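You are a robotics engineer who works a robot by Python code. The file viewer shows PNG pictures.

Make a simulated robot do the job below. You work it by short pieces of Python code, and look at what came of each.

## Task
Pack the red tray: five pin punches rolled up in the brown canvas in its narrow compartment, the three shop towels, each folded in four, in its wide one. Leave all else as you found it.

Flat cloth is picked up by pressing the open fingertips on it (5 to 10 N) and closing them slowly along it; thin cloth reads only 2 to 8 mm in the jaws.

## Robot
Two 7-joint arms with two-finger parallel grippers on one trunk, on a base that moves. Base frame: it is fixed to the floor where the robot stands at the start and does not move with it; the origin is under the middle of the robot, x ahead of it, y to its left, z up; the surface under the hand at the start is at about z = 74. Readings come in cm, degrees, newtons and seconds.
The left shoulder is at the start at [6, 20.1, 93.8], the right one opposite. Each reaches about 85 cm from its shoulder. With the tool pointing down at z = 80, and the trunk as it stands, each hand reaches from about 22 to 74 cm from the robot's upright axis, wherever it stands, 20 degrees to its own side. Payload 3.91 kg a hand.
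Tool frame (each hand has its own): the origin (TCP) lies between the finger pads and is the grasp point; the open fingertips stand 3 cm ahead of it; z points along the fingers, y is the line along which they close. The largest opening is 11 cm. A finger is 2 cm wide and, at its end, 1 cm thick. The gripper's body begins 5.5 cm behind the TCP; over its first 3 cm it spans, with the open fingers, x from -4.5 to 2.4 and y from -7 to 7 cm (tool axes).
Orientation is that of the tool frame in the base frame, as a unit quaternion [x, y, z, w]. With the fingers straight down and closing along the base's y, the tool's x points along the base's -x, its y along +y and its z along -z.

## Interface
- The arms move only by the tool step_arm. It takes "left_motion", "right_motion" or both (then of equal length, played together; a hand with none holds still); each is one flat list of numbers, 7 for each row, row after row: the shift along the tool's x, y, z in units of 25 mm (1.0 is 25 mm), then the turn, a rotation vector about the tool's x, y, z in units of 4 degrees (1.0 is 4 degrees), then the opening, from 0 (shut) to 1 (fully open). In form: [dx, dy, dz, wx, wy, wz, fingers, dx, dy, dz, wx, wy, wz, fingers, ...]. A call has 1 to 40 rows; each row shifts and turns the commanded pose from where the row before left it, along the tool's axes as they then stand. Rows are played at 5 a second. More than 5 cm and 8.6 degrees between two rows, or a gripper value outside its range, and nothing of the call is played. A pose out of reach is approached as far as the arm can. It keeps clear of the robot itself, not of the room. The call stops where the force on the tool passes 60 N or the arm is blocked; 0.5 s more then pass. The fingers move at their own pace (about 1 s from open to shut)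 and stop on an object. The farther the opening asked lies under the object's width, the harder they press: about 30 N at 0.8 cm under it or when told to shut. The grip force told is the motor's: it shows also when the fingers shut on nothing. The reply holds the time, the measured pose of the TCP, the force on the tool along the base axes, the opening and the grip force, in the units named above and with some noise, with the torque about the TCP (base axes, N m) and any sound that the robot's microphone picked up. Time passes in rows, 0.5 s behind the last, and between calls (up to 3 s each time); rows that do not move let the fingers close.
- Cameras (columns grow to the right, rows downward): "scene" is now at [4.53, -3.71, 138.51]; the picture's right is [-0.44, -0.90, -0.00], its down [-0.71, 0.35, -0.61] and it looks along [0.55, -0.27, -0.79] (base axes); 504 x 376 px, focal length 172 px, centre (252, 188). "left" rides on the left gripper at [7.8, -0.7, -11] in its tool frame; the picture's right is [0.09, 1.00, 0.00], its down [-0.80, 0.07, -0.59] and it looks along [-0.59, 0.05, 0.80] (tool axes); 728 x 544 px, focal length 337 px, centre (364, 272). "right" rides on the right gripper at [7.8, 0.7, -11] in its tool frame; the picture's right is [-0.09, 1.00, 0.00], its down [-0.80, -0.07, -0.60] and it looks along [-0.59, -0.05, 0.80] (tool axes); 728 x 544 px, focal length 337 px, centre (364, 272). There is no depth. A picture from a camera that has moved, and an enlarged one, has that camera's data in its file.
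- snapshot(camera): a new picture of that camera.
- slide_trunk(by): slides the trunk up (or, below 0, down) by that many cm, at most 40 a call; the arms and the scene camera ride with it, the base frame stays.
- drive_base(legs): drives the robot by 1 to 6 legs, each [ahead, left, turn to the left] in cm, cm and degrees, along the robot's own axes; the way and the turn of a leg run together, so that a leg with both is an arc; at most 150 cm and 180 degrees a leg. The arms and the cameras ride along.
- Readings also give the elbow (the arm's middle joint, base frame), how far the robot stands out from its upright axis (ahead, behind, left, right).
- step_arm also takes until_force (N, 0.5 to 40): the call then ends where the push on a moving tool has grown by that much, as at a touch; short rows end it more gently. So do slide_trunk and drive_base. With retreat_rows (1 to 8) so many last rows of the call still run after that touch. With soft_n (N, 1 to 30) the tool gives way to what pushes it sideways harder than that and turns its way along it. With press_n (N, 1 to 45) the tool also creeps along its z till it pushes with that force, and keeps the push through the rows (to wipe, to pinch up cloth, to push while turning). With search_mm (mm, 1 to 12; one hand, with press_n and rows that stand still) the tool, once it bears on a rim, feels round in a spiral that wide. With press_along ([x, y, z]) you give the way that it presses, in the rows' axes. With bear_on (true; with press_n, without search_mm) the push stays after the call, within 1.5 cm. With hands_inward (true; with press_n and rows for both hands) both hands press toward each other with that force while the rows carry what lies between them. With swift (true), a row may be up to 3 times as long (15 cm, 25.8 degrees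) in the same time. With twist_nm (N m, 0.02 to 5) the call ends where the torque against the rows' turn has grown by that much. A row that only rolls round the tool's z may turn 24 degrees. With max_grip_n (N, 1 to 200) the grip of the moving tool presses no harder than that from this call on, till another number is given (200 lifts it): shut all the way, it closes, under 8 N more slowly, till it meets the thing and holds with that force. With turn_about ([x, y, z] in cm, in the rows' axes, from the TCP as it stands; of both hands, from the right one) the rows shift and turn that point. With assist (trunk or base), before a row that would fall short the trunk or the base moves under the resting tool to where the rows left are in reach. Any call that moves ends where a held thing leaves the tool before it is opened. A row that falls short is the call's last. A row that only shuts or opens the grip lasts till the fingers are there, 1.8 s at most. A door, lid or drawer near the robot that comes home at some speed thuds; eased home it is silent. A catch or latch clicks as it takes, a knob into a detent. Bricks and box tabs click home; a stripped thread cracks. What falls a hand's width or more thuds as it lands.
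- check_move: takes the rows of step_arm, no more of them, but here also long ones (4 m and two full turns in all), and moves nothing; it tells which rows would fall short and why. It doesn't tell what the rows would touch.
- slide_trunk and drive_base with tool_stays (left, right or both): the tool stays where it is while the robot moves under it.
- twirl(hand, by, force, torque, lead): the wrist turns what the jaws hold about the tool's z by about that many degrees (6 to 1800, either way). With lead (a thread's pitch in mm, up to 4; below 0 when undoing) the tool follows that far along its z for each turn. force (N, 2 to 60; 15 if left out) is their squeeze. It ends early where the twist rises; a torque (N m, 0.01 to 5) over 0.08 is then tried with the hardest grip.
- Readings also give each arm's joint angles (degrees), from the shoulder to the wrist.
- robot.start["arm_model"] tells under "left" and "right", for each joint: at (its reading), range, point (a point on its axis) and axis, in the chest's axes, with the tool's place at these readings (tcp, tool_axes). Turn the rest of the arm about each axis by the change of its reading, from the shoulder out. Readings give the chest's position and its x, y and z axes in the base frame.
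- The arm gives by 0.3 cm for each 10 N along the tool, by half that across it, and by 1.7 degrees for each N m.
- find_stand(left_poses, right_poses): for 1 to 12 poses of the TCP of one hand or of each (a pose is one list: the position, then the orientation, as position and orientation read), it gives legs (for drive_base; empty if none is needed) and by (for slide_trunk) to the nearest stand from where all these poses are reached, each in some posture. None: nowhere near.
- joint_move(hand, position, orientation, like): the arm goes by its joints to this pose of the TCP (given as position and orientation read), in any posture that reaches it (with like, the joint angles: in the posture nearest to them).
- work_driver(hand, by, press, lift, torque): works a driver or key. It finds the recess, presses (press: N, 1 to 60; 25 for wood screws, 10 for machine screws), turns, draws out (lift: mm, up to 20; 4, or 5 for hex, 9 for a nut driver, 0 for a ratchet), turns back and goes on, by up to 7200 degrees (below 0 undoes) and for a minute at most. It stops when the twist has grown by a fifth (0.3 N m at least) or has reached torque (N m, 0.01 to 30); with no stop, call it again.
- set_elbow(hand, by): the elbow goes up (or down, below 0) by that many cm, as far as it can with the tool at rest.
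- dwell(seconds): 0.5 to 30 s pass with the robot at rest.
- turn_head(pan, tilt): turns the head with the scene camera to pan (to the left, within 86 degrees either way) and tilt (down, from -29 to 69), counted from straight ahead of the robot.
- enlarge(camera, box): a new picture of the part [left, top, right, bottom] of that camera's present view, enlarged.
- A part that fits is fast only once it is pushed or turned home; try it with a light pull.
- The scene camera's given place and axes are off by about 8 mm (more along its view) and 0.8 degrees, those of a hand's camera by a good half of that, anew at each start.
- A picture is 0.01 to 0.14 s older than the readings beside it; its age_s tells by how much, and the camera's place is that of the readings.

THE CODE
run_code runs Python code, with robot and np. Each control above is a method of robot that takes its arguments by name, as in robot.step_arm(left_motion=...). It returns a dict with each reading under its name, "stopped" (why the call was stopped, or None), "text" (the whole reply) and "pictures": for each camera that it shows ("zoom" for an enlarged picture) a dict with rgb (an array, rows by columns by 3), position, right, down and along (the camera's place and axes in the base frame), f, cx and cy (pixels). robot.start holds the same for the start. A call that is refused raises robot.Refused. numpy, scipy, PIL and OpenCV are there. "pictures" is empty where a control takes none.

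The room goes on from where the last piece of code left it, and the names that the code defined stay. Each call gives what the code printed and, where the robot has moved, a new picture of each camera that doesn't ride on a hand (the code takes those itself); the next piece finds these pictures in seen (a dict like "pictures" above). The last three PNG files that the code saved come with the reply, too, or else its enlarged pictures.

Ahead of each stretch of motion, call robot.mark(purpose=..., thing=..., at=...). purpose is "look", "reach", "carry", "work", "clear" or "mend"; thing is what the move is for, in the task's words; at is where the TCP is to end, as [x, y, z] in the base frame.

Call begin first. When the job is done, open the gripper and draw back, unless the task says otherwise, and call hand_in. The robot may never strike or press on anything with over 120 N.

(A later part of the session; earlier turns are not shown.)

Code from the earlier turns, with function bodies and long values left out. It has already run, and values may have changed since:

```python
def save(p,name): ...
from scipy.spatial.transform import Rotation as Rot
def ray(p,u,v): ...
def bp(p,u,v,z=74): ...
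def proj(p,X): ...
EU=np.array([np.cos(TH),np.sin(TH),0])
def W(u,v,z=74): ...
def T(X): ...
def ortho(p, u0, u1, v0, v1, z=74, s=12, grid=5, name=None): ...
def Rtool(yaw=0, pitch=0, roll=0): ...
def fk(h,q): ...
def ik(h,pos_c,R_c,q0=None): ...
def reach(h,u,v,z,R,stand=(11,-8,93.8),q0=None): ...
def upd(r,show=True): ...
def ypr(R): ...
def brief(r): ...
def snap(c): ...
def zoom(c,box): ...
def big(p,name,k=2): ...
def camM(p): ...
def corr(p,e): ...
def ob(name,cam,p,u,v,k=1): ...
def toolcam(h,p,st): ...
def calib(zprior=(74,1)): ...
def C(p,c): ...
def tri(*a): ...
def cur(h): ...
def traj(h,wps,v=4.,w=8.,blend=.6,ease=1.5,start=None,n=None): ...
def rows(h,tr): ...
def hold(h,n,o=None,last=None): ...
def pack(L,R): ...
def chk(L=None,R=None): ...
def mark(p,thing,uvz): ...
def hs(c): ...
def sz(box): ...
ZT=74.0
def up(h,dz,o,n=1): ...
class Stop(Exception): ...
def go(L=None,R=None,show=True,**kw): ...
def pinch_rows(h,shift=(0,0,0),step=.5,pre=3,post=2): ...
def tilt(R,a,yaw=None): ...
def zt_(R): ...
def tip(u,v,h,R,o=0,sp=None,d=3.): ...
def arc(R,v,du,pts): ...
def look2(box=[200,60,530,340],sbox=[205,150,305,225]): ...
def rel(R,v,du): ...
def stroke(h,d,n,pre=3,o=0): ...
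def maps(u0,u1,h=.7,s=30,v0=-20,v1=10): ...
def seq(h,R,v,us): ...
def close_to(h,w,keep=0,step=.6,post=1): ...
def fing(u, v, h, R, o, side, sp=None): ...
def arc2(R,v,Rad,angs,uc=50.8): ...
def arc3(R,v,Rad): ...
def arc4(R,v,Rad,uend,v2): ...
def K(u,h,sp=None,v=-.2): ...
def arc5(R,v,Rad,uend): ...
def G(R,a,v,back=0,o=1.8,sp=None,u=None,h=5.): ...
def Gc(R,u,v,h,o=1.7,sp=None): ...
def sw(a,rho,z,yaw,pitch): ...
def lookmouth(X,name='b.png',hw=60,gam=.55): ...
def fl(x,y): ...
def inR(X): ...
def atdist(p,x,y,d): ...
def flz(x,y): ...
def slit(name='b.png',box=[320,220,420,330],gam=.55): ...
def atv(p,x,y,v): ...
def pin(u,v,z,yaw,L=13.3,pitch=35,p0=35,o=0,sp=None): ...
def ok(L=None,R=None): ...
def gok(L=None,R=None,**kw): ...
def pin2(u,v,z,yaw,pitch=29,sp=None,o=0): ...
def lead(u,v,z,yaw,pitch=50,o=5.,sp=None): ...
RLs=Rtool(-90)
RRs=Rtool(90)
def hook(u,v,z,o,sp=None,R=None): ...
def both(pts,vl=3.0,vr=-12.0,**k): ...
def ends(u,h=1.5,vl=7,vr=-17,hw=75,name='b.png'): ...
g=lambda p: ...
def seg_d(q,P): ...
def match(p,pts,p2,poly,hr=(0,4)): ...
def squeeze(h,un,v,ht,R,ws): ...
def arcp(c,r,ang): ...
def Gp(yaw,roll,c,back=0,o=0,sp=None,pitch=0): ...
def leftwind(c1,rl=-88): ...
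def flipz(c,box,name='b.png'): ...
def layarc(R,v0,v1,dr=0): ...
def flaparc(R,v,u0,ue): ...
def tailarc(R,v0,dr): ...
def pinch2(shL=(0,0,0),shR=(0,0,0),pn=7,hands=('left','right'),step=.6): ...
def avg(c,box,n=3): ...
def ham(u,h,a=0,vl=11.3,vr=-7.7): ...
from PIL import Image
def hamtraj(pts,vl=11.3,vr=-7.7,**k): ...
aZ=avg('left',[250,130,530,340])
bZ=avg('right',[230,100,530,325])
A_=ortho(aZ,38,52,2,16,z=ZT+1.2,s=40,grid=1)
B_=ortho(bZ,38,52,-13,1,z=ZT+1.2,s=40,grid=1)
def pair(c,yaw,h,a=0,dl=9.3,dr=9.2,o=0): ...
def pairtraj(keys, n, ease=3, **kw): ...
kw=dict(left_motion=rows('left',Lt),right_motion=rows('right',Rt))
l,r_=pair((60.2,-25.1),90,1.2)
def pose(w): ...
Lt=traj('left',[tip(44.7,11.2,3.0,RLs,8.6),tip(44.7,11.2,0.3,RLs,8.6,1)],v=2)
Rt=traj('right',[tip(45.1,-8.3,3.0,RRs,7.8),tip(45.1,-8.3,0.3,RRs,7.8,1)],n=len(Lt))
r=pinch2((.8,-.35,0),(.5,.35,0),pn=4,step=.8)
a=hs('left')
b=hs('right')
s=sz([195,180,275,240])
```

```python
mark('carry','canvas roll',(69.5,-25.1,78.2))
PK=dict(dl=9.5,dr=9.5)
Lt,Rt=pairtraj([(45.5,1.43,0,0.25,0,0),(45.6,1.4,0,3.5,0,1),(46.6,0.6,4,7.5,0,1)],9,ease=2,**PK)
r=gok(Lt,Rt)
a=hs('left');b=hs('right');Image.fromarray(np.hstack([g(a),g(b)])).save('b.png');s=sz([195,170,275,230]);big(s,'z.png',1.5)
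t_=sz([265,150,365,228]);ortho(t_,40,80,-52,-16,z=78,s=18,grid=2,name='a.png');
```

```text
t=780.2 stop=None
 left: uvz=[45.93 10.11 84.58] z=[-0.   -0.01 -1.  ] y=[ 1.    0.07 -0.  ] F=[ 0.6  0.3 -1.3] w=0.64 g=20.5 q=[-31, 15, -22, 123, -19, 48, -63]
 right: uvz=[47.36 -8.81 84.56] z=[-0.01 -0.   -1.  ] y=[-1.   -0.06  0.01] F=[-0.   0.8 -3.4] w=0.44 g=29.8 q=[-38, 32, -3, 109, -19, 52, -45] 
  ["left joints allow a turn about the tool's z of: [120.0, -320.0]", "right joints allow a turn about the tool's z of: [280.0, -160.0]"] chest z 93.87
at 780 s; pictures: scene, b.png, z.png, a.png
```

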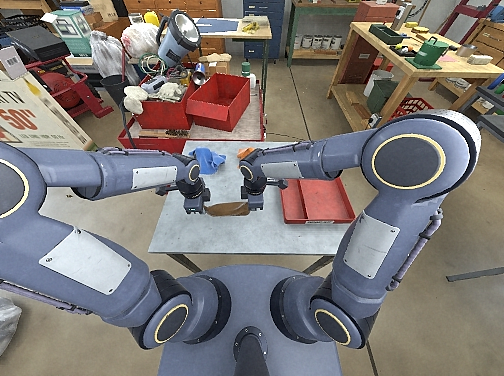

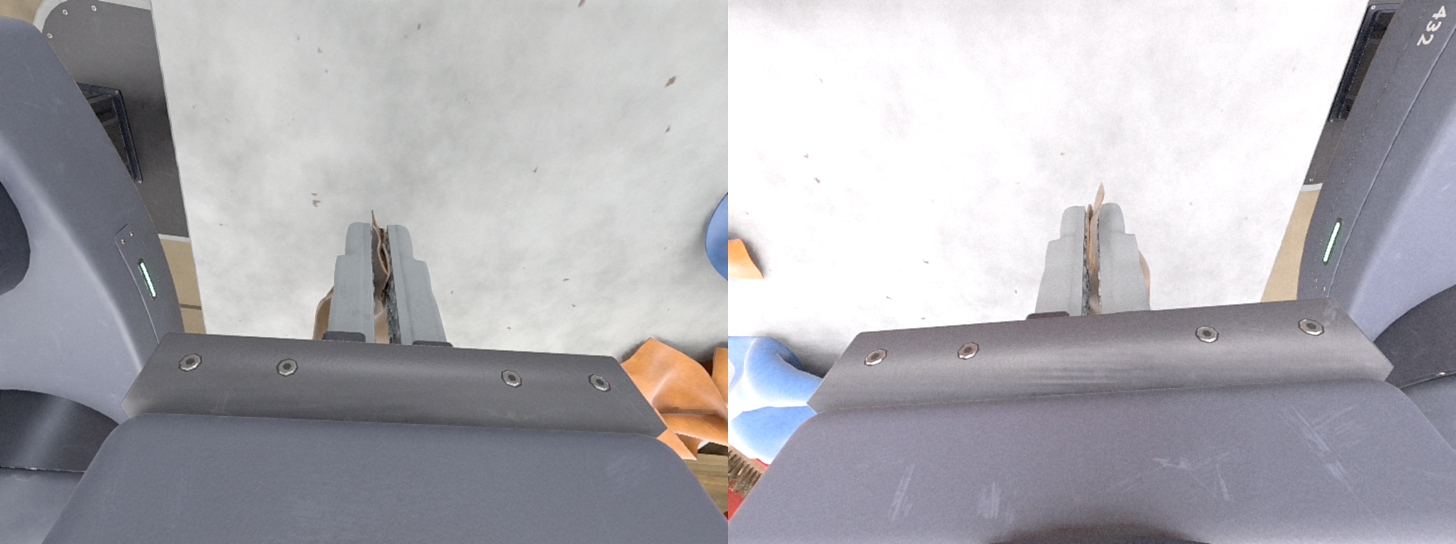

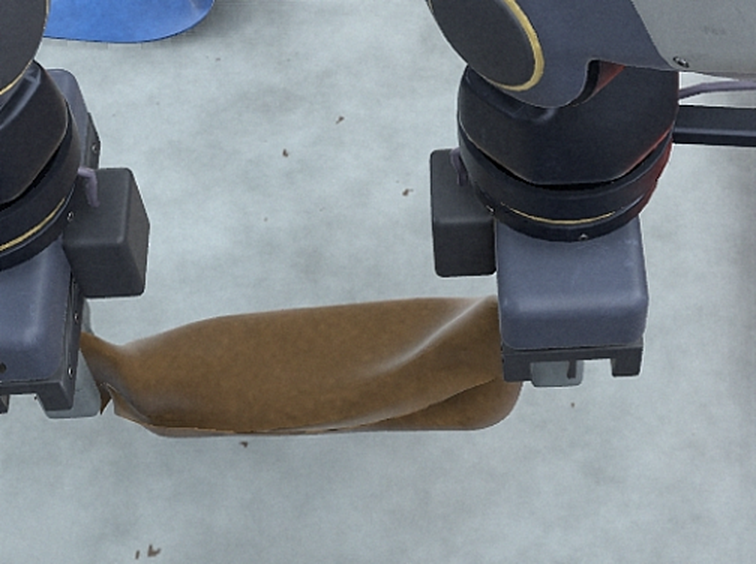

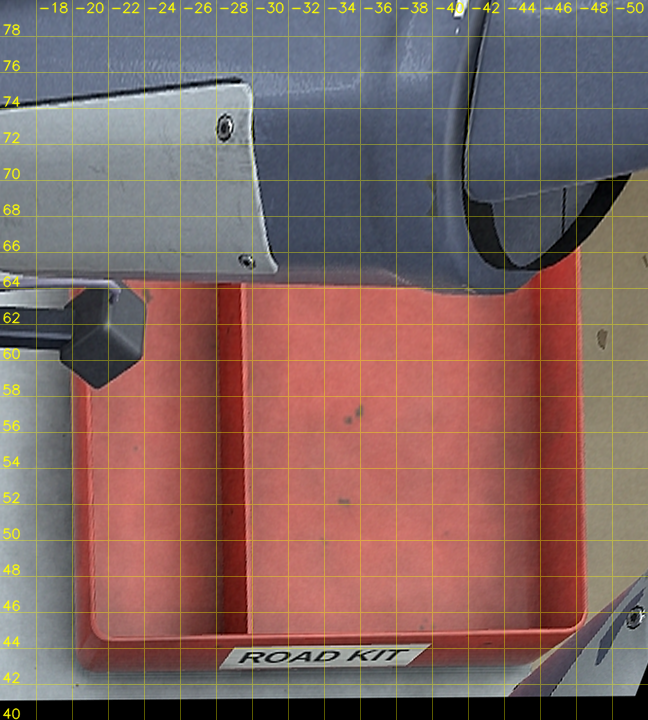

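```python
Lt,Rt=pairtraj([(46.6,0.6,4,7.5,0,0),(50.5,-5,26,9.5,0,1),(57.5,-17,70,9.5,0,2),(60.2,-24.6,90,7.6,0,1.1)],22,ease=4,**PK)
r=gok(Lt,Rt)
a=hs('left');b=hs('right');Image.fromarray(np.hstack([g(a),g(b)])).save('b.png');s=sz([255,140,355,228]);big(s,'z.png',1.5)
A_=ortho(a,42,62,-34,-16,z=78,s=30,grid=1);B_=ortho(b,58,78,-34,-16,z=78,s=30,grid=1);Image.fromarray(np.hstack([A_,B_])).save('a.png')
```

```text
t=785.8 stop=None
 left: uvz=[ 50.72 -24.63  84.47] z=[-0.  0. -1.] y=[0. 1. 0.] F=[ 0.8  0.2 -1.1] w=0.44 g=29.9 q=[-64, 59, -25, 76, 9, 63, 42]
 right: uvz=[ 69.74 -24.54  84.7 ] z=[ 0.    0.01 -1.  ] y=[ 0.   -1.   -0.01] F=[-0.2  0.8 -3.4] w=0.44 g=30.2 q=[0, 48, 13, 68, -31, 71, -159] 
  ["left joints allow a turn about the tool's z of: [250.0, -160.0]", "right joints allow a turn about the tool's z of: [180.0, -20.0]"] chest z 93.92
at 786 s; pictures: scene, b.png, z.png, a.png
```

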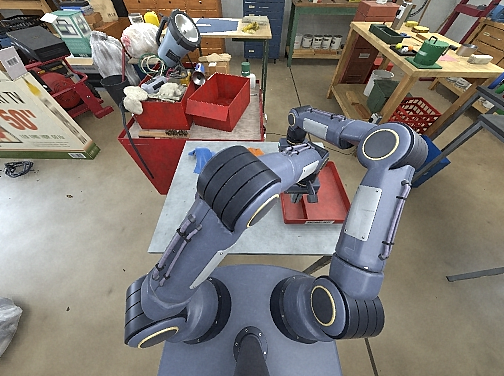

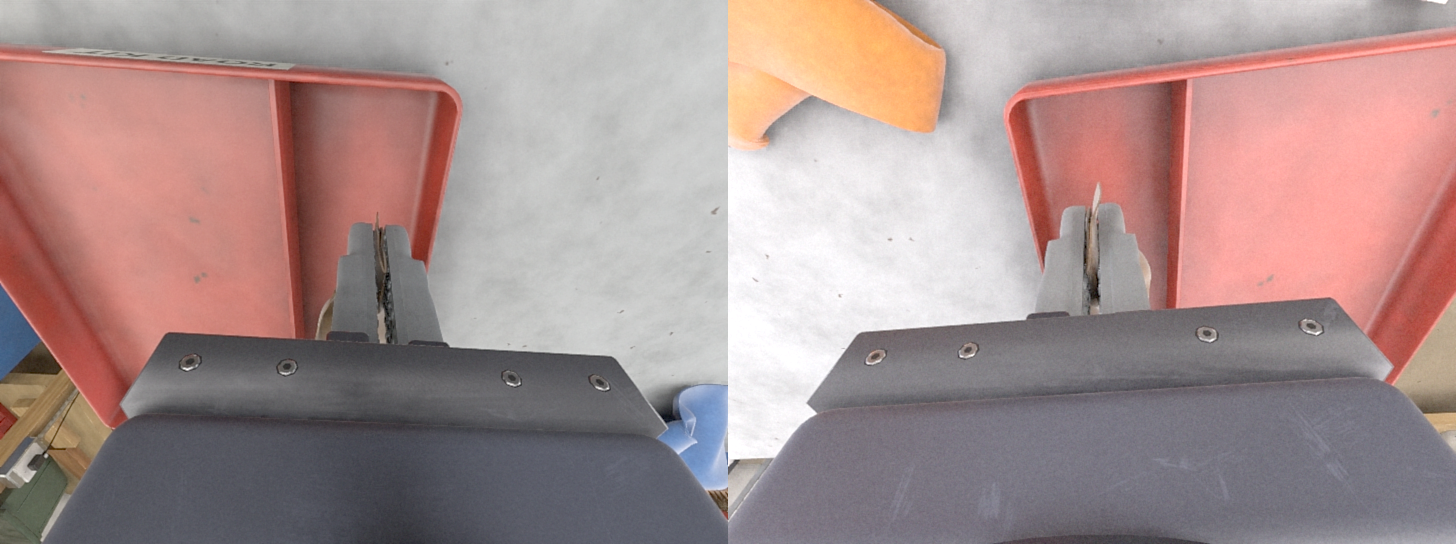

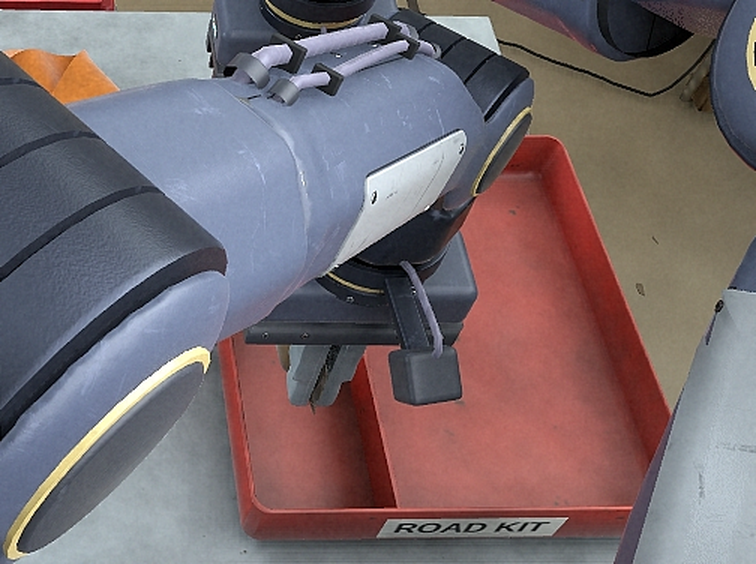

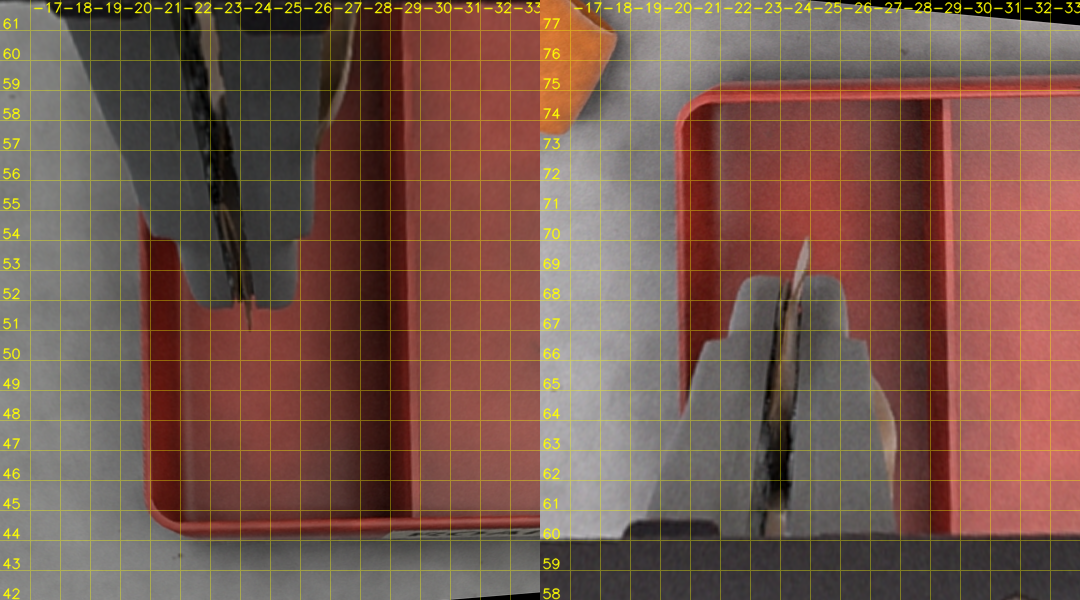

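```python
Lt,Rt=pairtraj([(60.2,-24.6,90,7.6,0,0),(59.9,-24.5,90,3.4,0,1),(59.9,-24.9,90,1.9,0,.55),(59.9,-25.4,90,1.05,0,.5)],11,ease=2,**PK)
r=gok(Lt,Rt,until_force=9)
a=hs('left');b=hs('right');Image.fromarray(np.hstack([g(a),g(b)])).save('b.png')
```

```text
t=789.1 stop=None
 left: uvz=[ 50.4  -25.34  78.13] z=[ 0.01  0.   -1.  ] y=[-0.  1.  0.] F=[0.4 1.3 0.9] w=0.44 g=29.8 q=[-62, 65, -24, 78, 10, 55, 42]
 right: uvz=[ 69.38 -25.39  78.08] z=[ 0.  0. -1.] y=[ 0. -1. -0.] F=[ 0.   1.2 -0.7] w=0.44 g=30.4 q=[2, 52, 12, 72, -34, 62, -157] 
  ["left joints allow a turn about the tool's z of: [250.0, -160.0]", "right joints allow a turn about the tool's z of: [200.0, -20.0]"] chest z 93.93
at 789 s; pictures: scene, b.png
```

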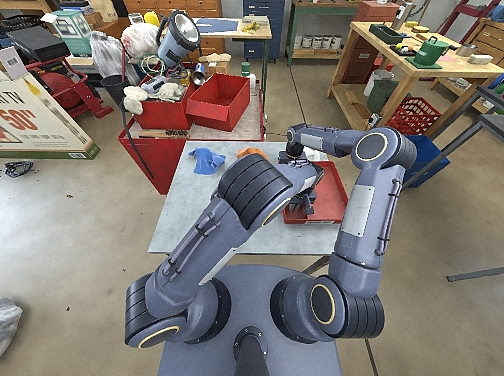

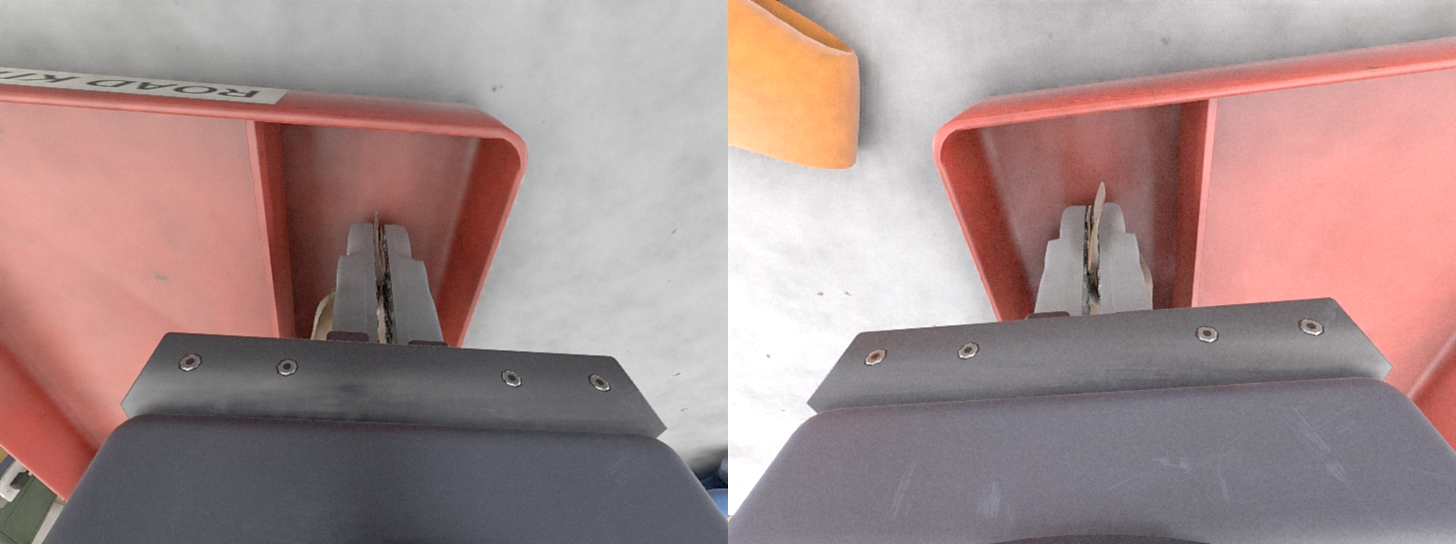

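```python
mark('clear','canvas roll',(68,-22,91))
R0L=Rtool(0);R0R=Rtool(180)
Lt=traj('left',[tip(50.4,-25.3,1.1,R0L,2.2,1),tip(50.1,-25.25,1.5,R0L,3.9,1),tip(49.6,-25.2,6.5,R0L,4.0,1.6),tip(50,-19,11,Rtool(-15),4),tip(56,4,15,Rtool(-75),3.5)],v=4)
Rt=traj('right',[tip(69.4,-25.35,1.1,R0R,2.2,1),tip(69.7,-25.3,1.5,R0R,3.9,1),tip(70.2,-25.2,6.5,R0R,4.0,1.6),tip(69,-23,11,Rtool(165),4),tip(67,-14,15,Rtool(105),3.5)],v=4,n=len(Lt))
r=gok(Lt,Rt)
a=hs('left');b=hs('right');Image.fromarray(np.hstack([g(a),g(b)])).save('b.png');s=sz([262,155,352,228]);big(s,'z.png',1.5)
```

```text
t=793.4 stop=None
 left: uvz=[56.08  4.03 91.88] z=[-0.  0. -1.] y=[ 0.97  0.26 -0.  ] F=[0.8 0.7 0.3] w=3.64 g=0.1 q=[-32, 27, -17, 95, -13, 66, -52]
 right: uvz=[ 67.07 -13.91  91.92] z=[-0. -0. -1.] y=[-0.97 -0.26  0.  ] F=[ 0.4  0.7 -0.9] w=3.6 g=0.1 q=[-22, 46, 0, 64, -19, 78, -78] 
  ["left joints allow a turn about the tool's z of: [130.0, -290.0]", "right joints allow a turn about the tool's z of: [280.0, -100.0]"] chest z 93.9
at 793 s; pictures: scene, b.png, z.png
```

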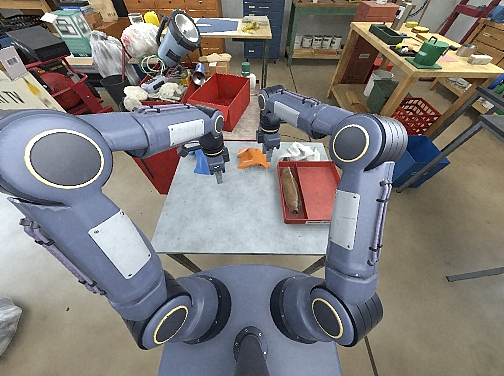

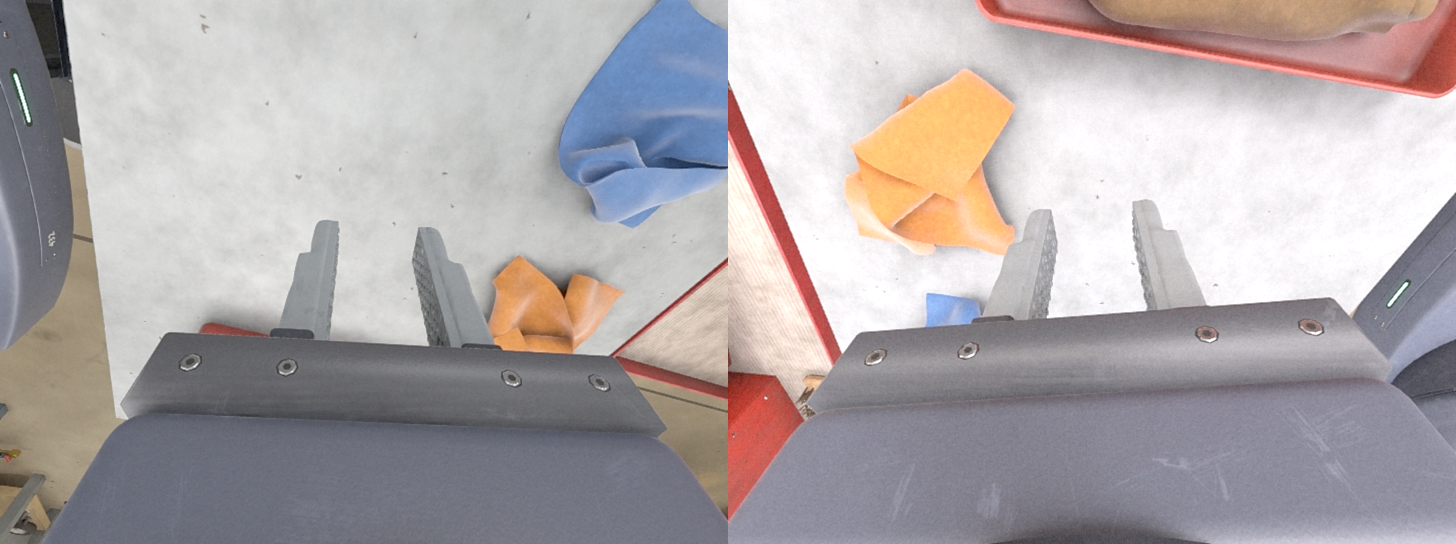

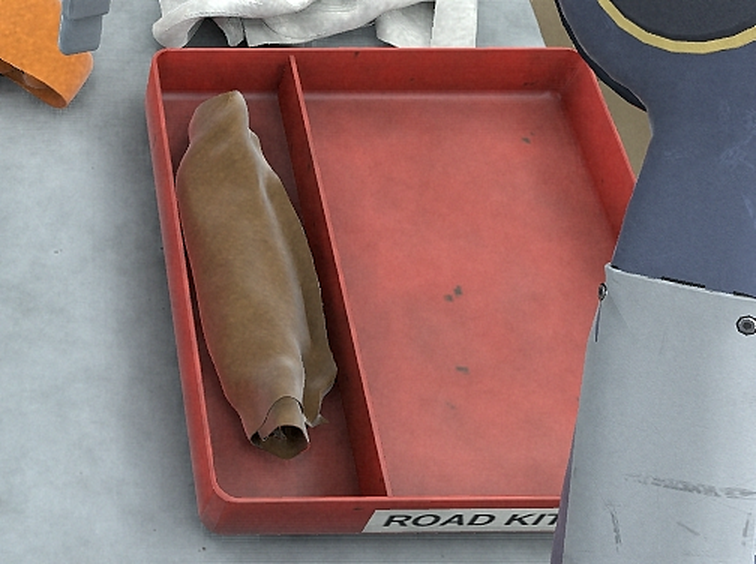

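```python
s1=avg('scene',[270,160,330,222]);big(s1,'z.png',1.5)
bZ=avg('right',[90,50,330,270]);aZ=avg('left',[460,0,728,360]);
Image.fromarray(g(bZ)).save('b.png')
s2=avg('scene',[228,135,288,180]);big(s2,'a.png',1.6)
```

```text
at 793 s; pictures: z.png, b.png, a.png
```

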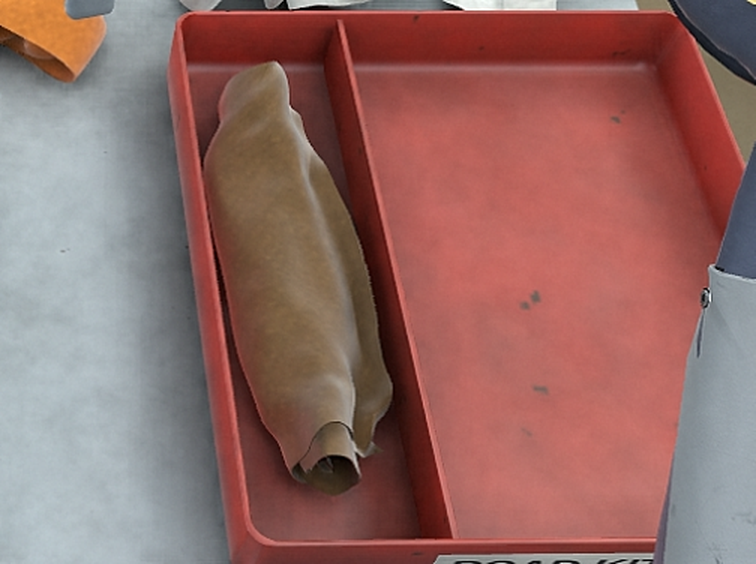

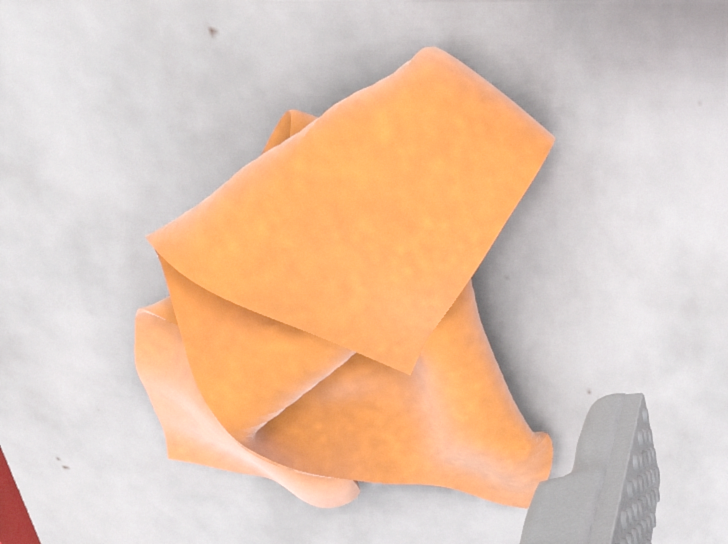

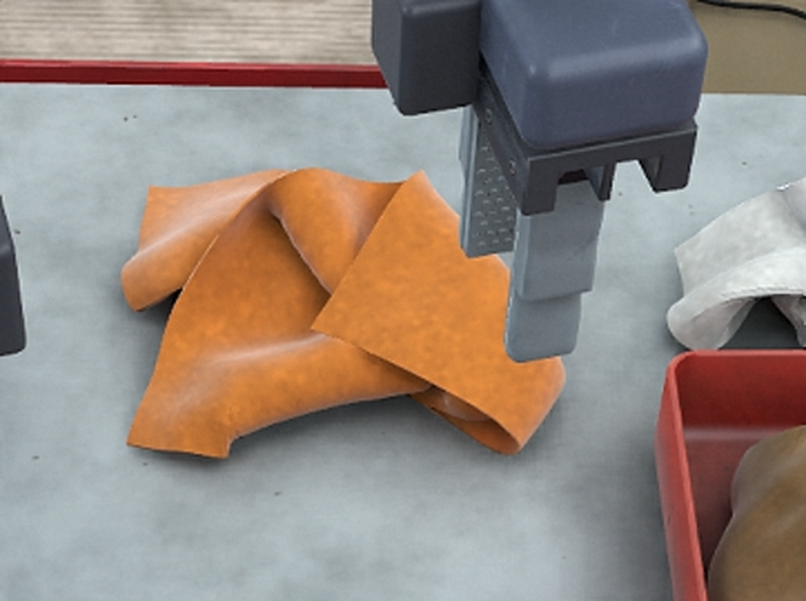

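```python
kk=1/1.6
for n_,(x,y),(x2,y2) in [('C1',(410,375),(312,329)),('C2',(528,507),(127,446)),('C3',(168,459),(150,187)),('F',(147,237),(420,172)),('G',(552,434),(228,458)),('loop',(554,140),(520,452)),('cone',(250,440),(272,207))]:
    print(n_,tri((bZ,x,y),(s2,x2*kk,y2*kk)))
aZ=avg('left',[470,240,640,368]);Image.fromarray(g(aZ)).save('b.png')
ortho(s2,70,92,-20,3,z=ZT+1,s=35,grid=1,name='a.png');
```

```text
C1 (array([77.4 , -7.61, 76.88]), np.float64(0.01))
C2 (array([73.98, -0.75, 74.04]), np.float64(0.06))
C3 (array([88.11, -0.94, 74.09]), np.float64(0.01))
F (array([ 83.78, -11.73,  78.83]), np.float64(0.07))
G (array([73.03, -4.59, 74.46]), np.float64(0.09))
loop (array([ 73.1 , -15.32,  74.97]), np.float64(0.01))
cone (array([81.6 , -5.96, 79.3 ]), np.float64(0.21))
at 793 s; pictures: b.png, a.png
```

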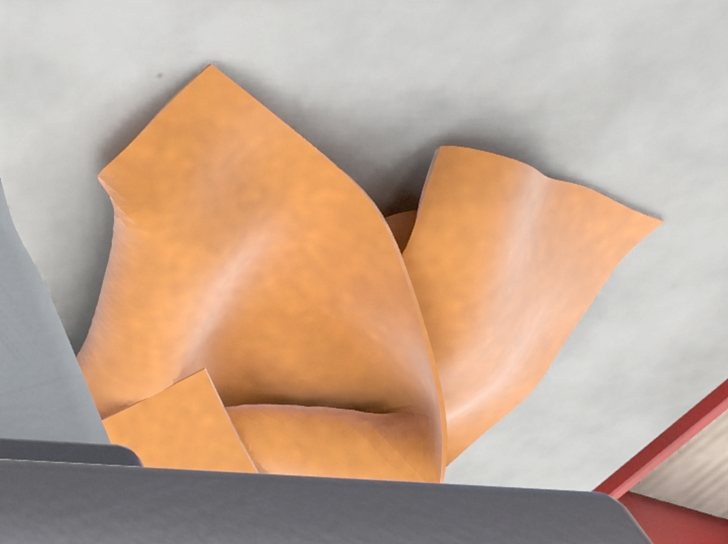

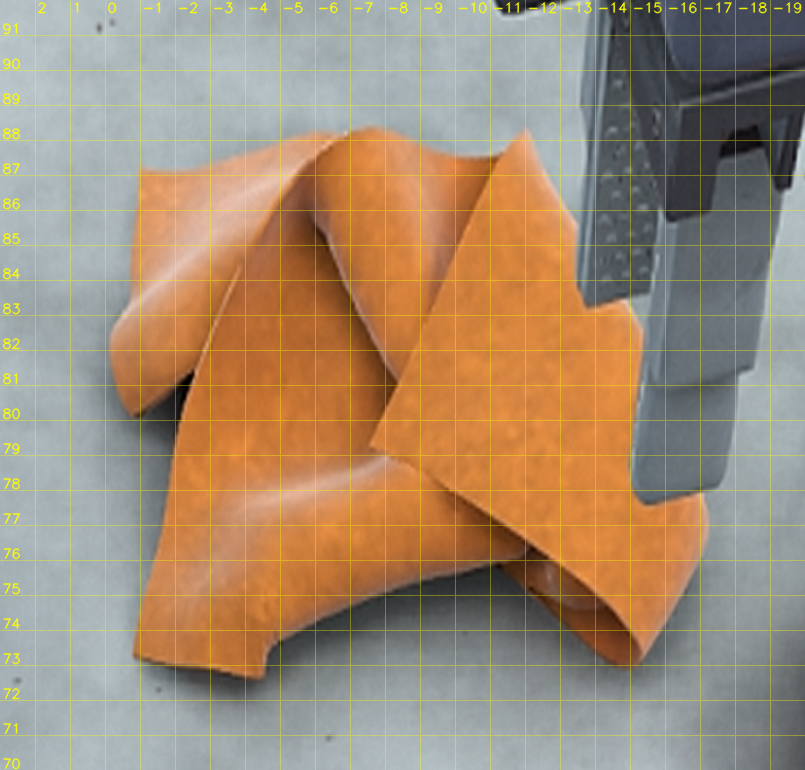

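```python
def yawv(phi): return np.array([np.cos(np.radians(phi)),np.sin(np.radians(phi))])
def RL(roll=0,a=0,yaw=0):
    # left hand, camera outward; roll>0: fingers point toward the other hand
    return Rot.from_euler('z',yaw,degrees=True)*tilt(Rot.from_rotvec(-EU*np.radians(roll))*RLs,a,0)
def RR(roll=0,a=0,yaw=0):
    return Rot.from_euler('z',yaw,degrees=True)*tilt(Rot.from_rotvec(EU*np.radians(roll))*RRs,a,0)
print(zt_(RL(30)),zt_(RR(30)),zt_(RL(0,20)))
for a_,ro in [(0,0),(20,0),(35,0),(20,20)]:
    for u_ in (50,56):
        print(a_,ro,u_,ok(traj('left',[tip(u_,8,33,RL(ro,a_),0)]),None))
print(ok(None,traj('right',[tip(55,-8,10,RR(55),4)])))
mark('reach','orange shop towel',(75.3,-2.1,77.2))
Rg=RL(0,0,-14)
Lt=traj('left',[tip(72,-1,9,RL(0,0,-10),2.7),tip(75.35,-2.15,4.5,Rg,2.7)],v=4)
Rt=traj('right',[tip(58,-17,14,RR(25),4)],n=len(Lt))
print(ok(Lt,Rt))
```

```text
[ 8.10038784e-18 -5.00000000e-01 -8.66025404e-01] [ 1.37677811e-17  5.00000000e-01 -8.66025404e-01] [ 3.42020143e-01  1.08213600e-17 -9.39692621e-01]
0 0 50 True
0 0 56 True
20 0 50 True
20 0 56 True
35 0 50 True
35 0 56 True
20 20 50 True
20 20 56 True
True
True
at 793 s; pictures: scene
```

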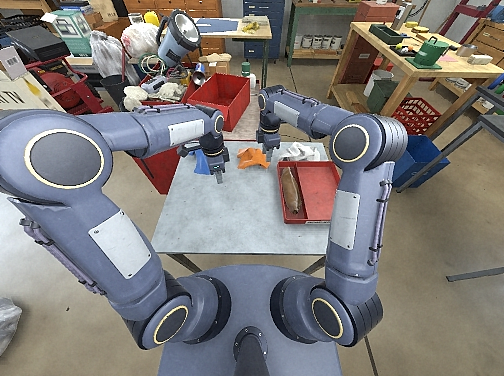

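```python
r=gok(Lt,Rt)
a=hs('left');aZ=avg('left',[270,110,530,305]);Image.fromarray(np.hstack([g(a),g(aZ)])).save('b.png')
ortho(aZ,70,82,-8,4,z=ZT+.1,s=45,grid=1,name='a.png');
```

```text
t=795.5 stop=None
 left: uvz=[75.38 -2.27 81.55] z=[-0. -0. -1.] y=[ 0.97 -0.24 -0.  ] F=[0.8 0.7 0.6] w=2.64 g=0.0 q=[-18, 67, -7, 42, -14, 76, -85]
 right: uvz=[ 57.96 -18.35  90.72] z=[ 0.    0.42 -0.91] y=[-1.  0. -0.] F=[-0.1  0.7 -1.4] w=3.88 g=0.0 q=[-4, 26, 6, 96, 3, 58, -82] 
  ["left joints allow a turn about the tool's z of: [90.0, -270.0]", "right joints allow a turn about the tool's z of: [300.0, -140.0]"] chest z 93.9
at 796 s; pictures: scene, b.png, a.png
```

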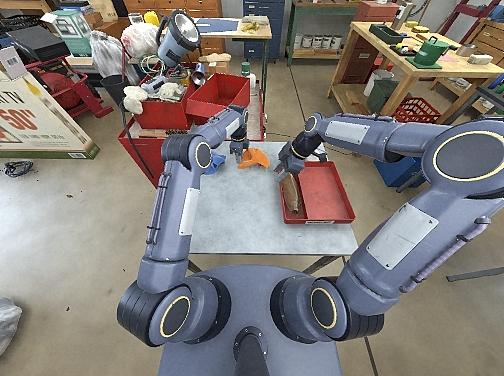

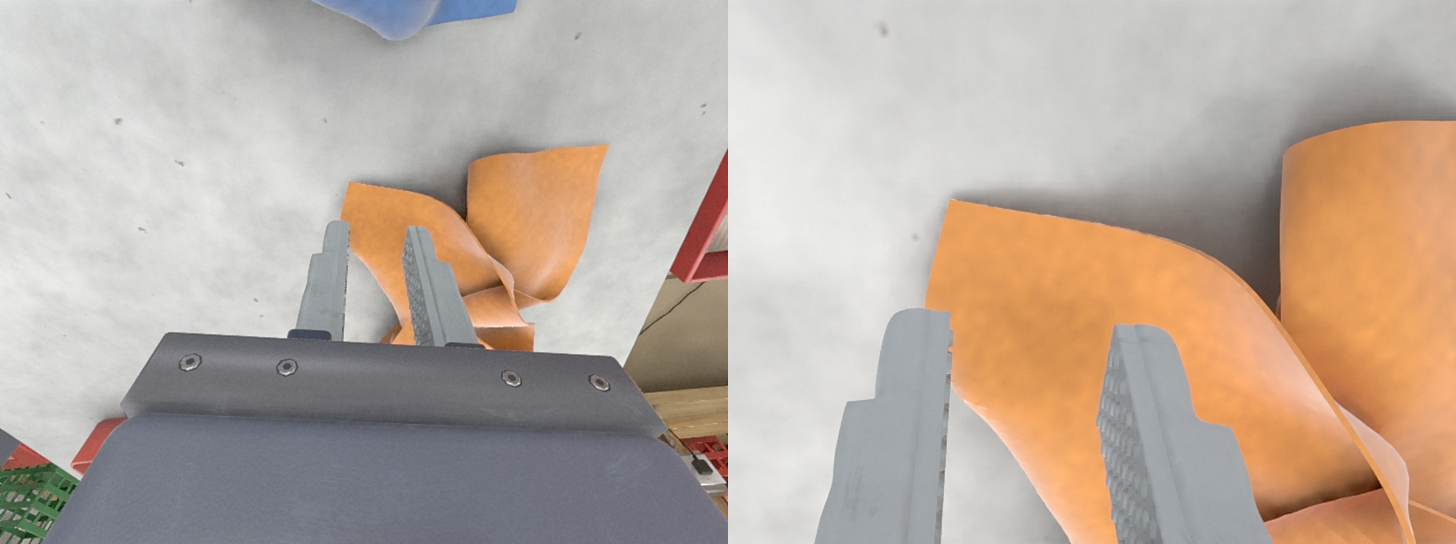

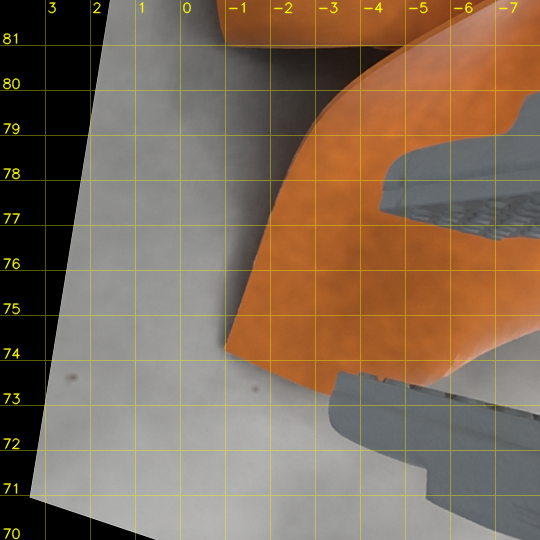

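```python
Rg=RL(0,0,-17)
r=gok(traj('left',[tip(75.4,-2.35,1.5,Rg,2.7),tip(75.4,-2.35,0.25,Rg,2.7,.7)],v=1.5),None,until_force=6,show=False)
d=yawv(-17)*.3
r=pinch2((d[0],d[1],0),pn=6.5,hands=('left',))
a=hs('left');aZ=avg('left',[270,130,530,325]);Image.fromarray(np.hstack([g(a),g(aZ)])).save('b.png');s=sz([215,135,285,185]);big(s,'z.png',1.5)
```

```text
{'left': (0.72, 22.2, array([75.68, -2.47, 77.46]))}
at 801 s; pictures: scene, b.png, z.png
```

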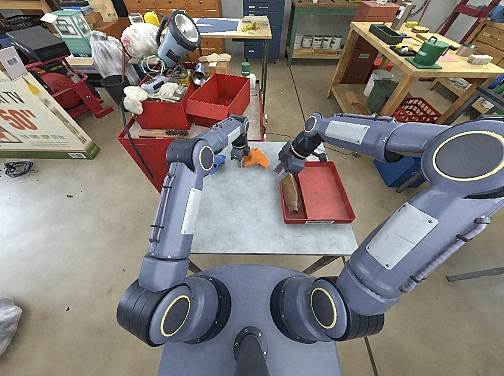

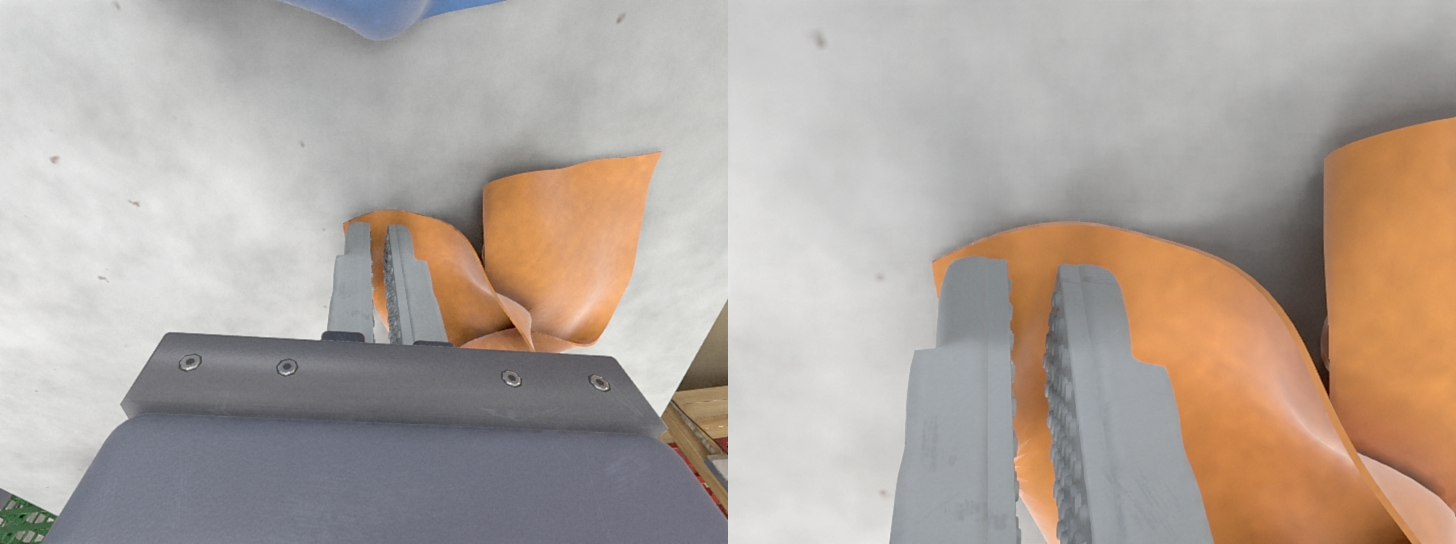

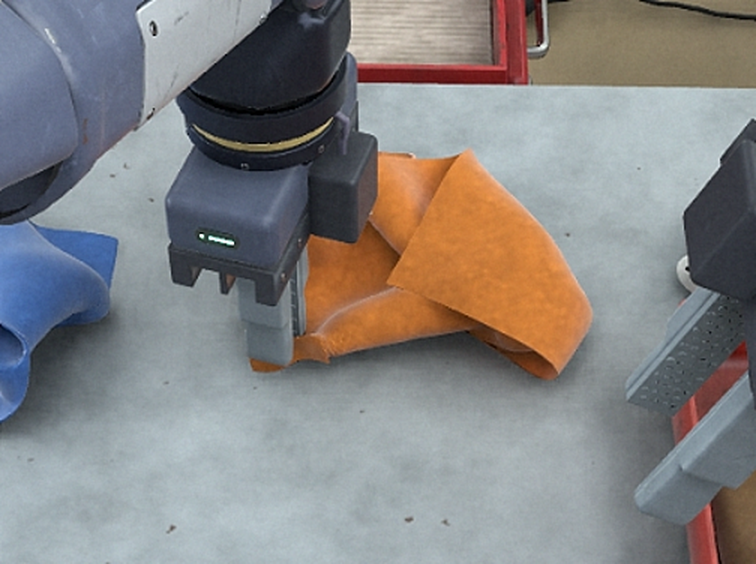

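```python
mark('carry','orange shop towel',(56,7,110))
Lt=traj('left',[tip(74.5,-2,5,RL(0,3,-15),0),tip(71,0,11,RL(0,8,-10),0)],v=2)
r=gok(Lt,None)
a=hs('left');b=hs('right');Image.fromarray(np.hstack([g(a),g(b)])).save('b.png');s=sz([205,125,285,185]);big(s,'z.png',1.5)
```

```text
t=803.3 stop=None
 left: uvz=[70.63  0.13 87.74] z=[ 0.13 -0.02 -0.99] y=[ 0.98 -0.17  0.13] F=[0.7 0.7 0.3] w=0.24 g=9.0 q=[-22, 48, -8, 67, -16, 64, -78]
 right: uvz=[ 57.97 -18.34  90.72] z=[ 0.    0.42 -0.91] y=[-1.  0. -0.] F=[ 0.   0.4 -1.2] w=3.88 g=0.1 q=[-4, 26, 6, 96, 3, 58, -82] 
  ["left joints allow a turn about the tool's z of: [110.0, -290.0]"] chest z 93.9
at 803 s; pictures: scene, b.png, z.png
```

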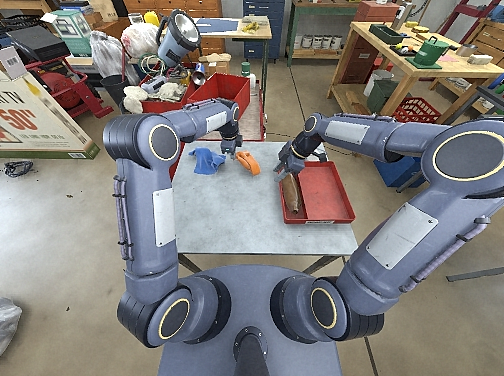

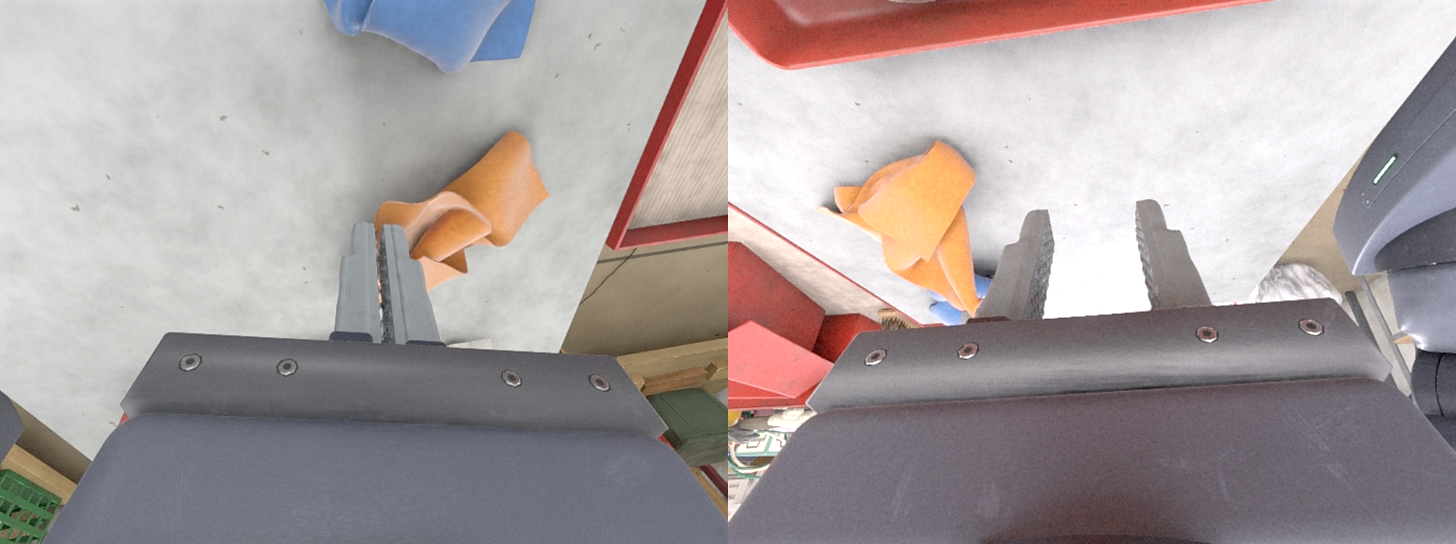

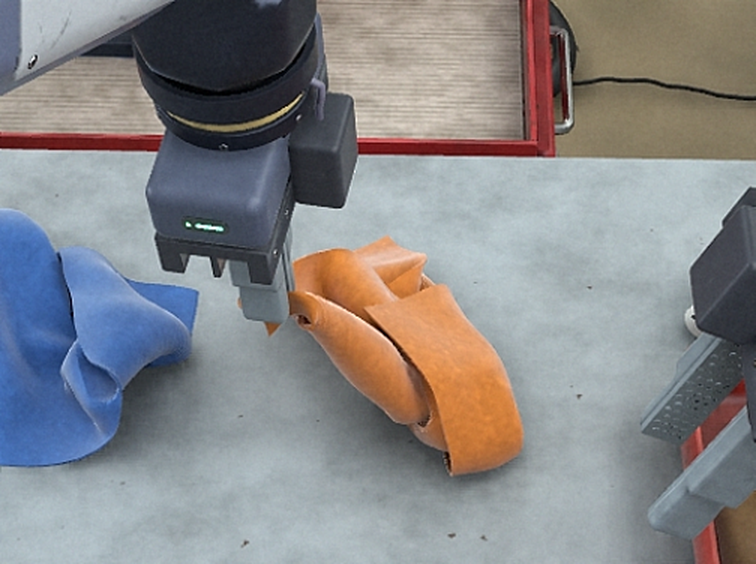

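```python
Lt=traj('left',[tip(65,2,22,RL(0,15,-5),0),tip(58,5,33,RL(0,20,0),0)],v=3.5,ease=2)
r=gok(Lt,None)
a=hs('left');b=hs('right');Image.fromarray(np.hstack([g(a),g(b)])).save('b.png');s=sz([170,90,290,215]);big(s,'z.png',1.6)
```

```text
t=805.9 stop=None
 left: uvz=[ 56.92   5.   109.73] z=[ 0.35 -0.   -0.94] y=[0.94 0.   0.35] F=[0.6 0.3 0.1] w=0.24 g=8.9 q=[-38, 12, -9, 83, -25, 77, -61]
 right: uvz=[ 57.98 -18.33  90.71] z=[ 0.    0.42 -0.91] y=[-1.  0. -0.] F=[ 0.2  0.3 -1.4] w=3.88 g=0.1 q=[-4, 26, 6, 96, 3, 58, -82] 
  ["left joints allow a turn about the tool's z of: [110.0, -240.0]"] chest z 93.9
at 807 s; pictures: scene, b.png, z.png
```

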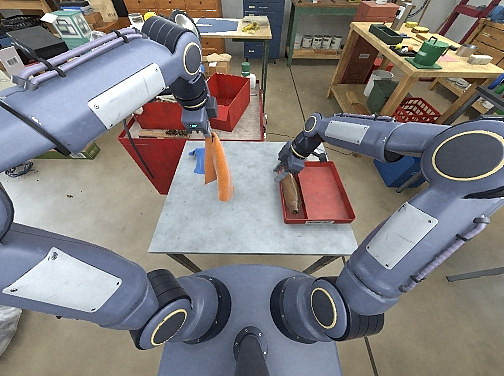

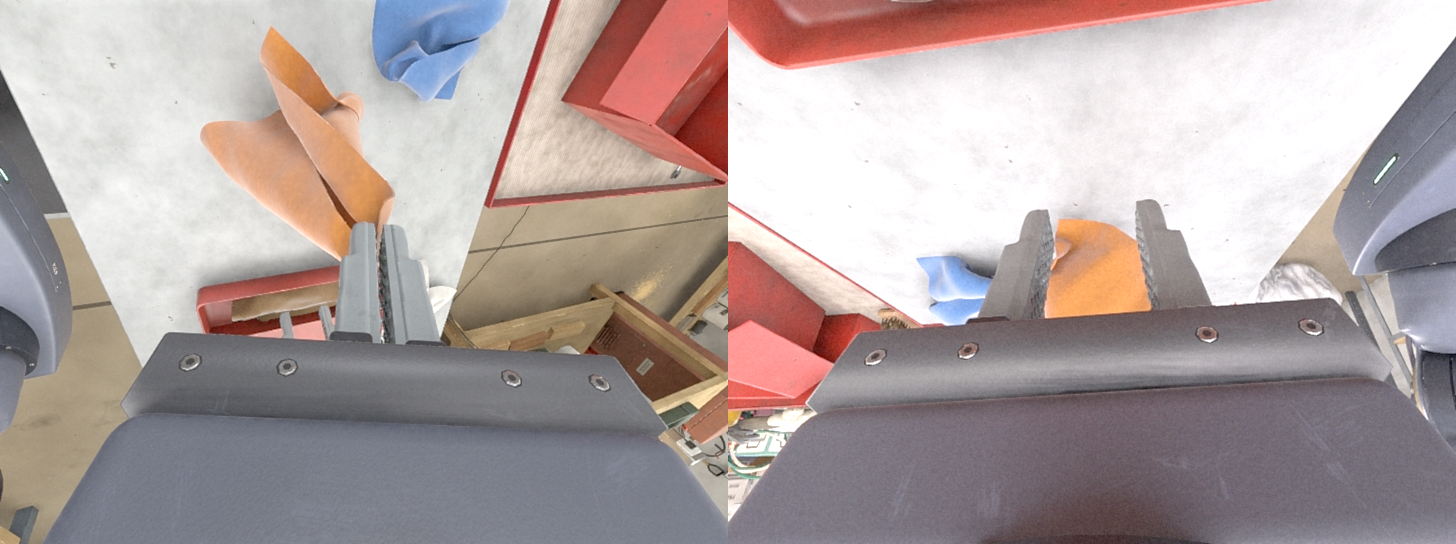

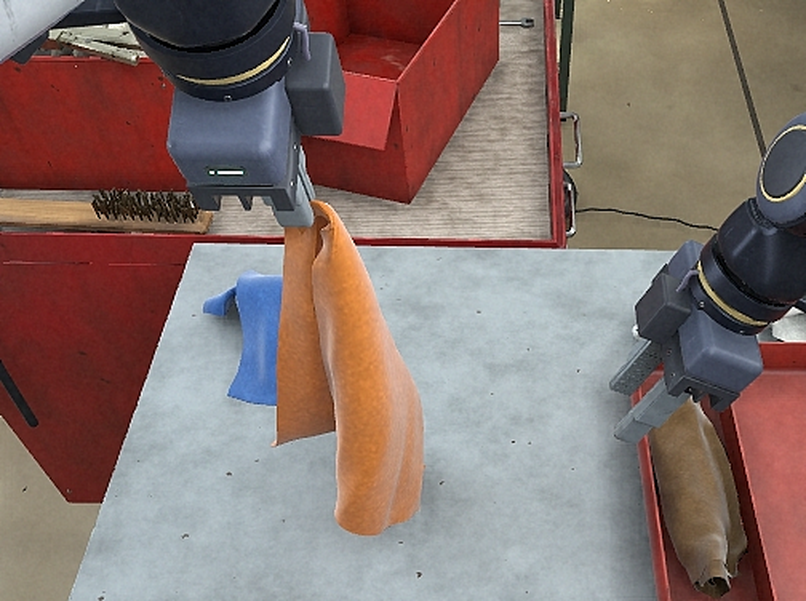

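```python
print(tri((a,272,26),(s,273*kk,446*kk)))
aZ=avg('left',[170,10,470,280]);Image.fromarray(g(aZ)).save('b.png')
s2=avg('scene',[190,120,260,210]);big(s2,'z.png',2)
print(s2['rgb'].shape,aZ['rgb'].shape)
```

```text
(array([57.26, 12.  , 83.79]), np.float64(0.52))
(376, 504, 3) (544, 728, 3)
at 809 s; pictures: b.png, z.png
```

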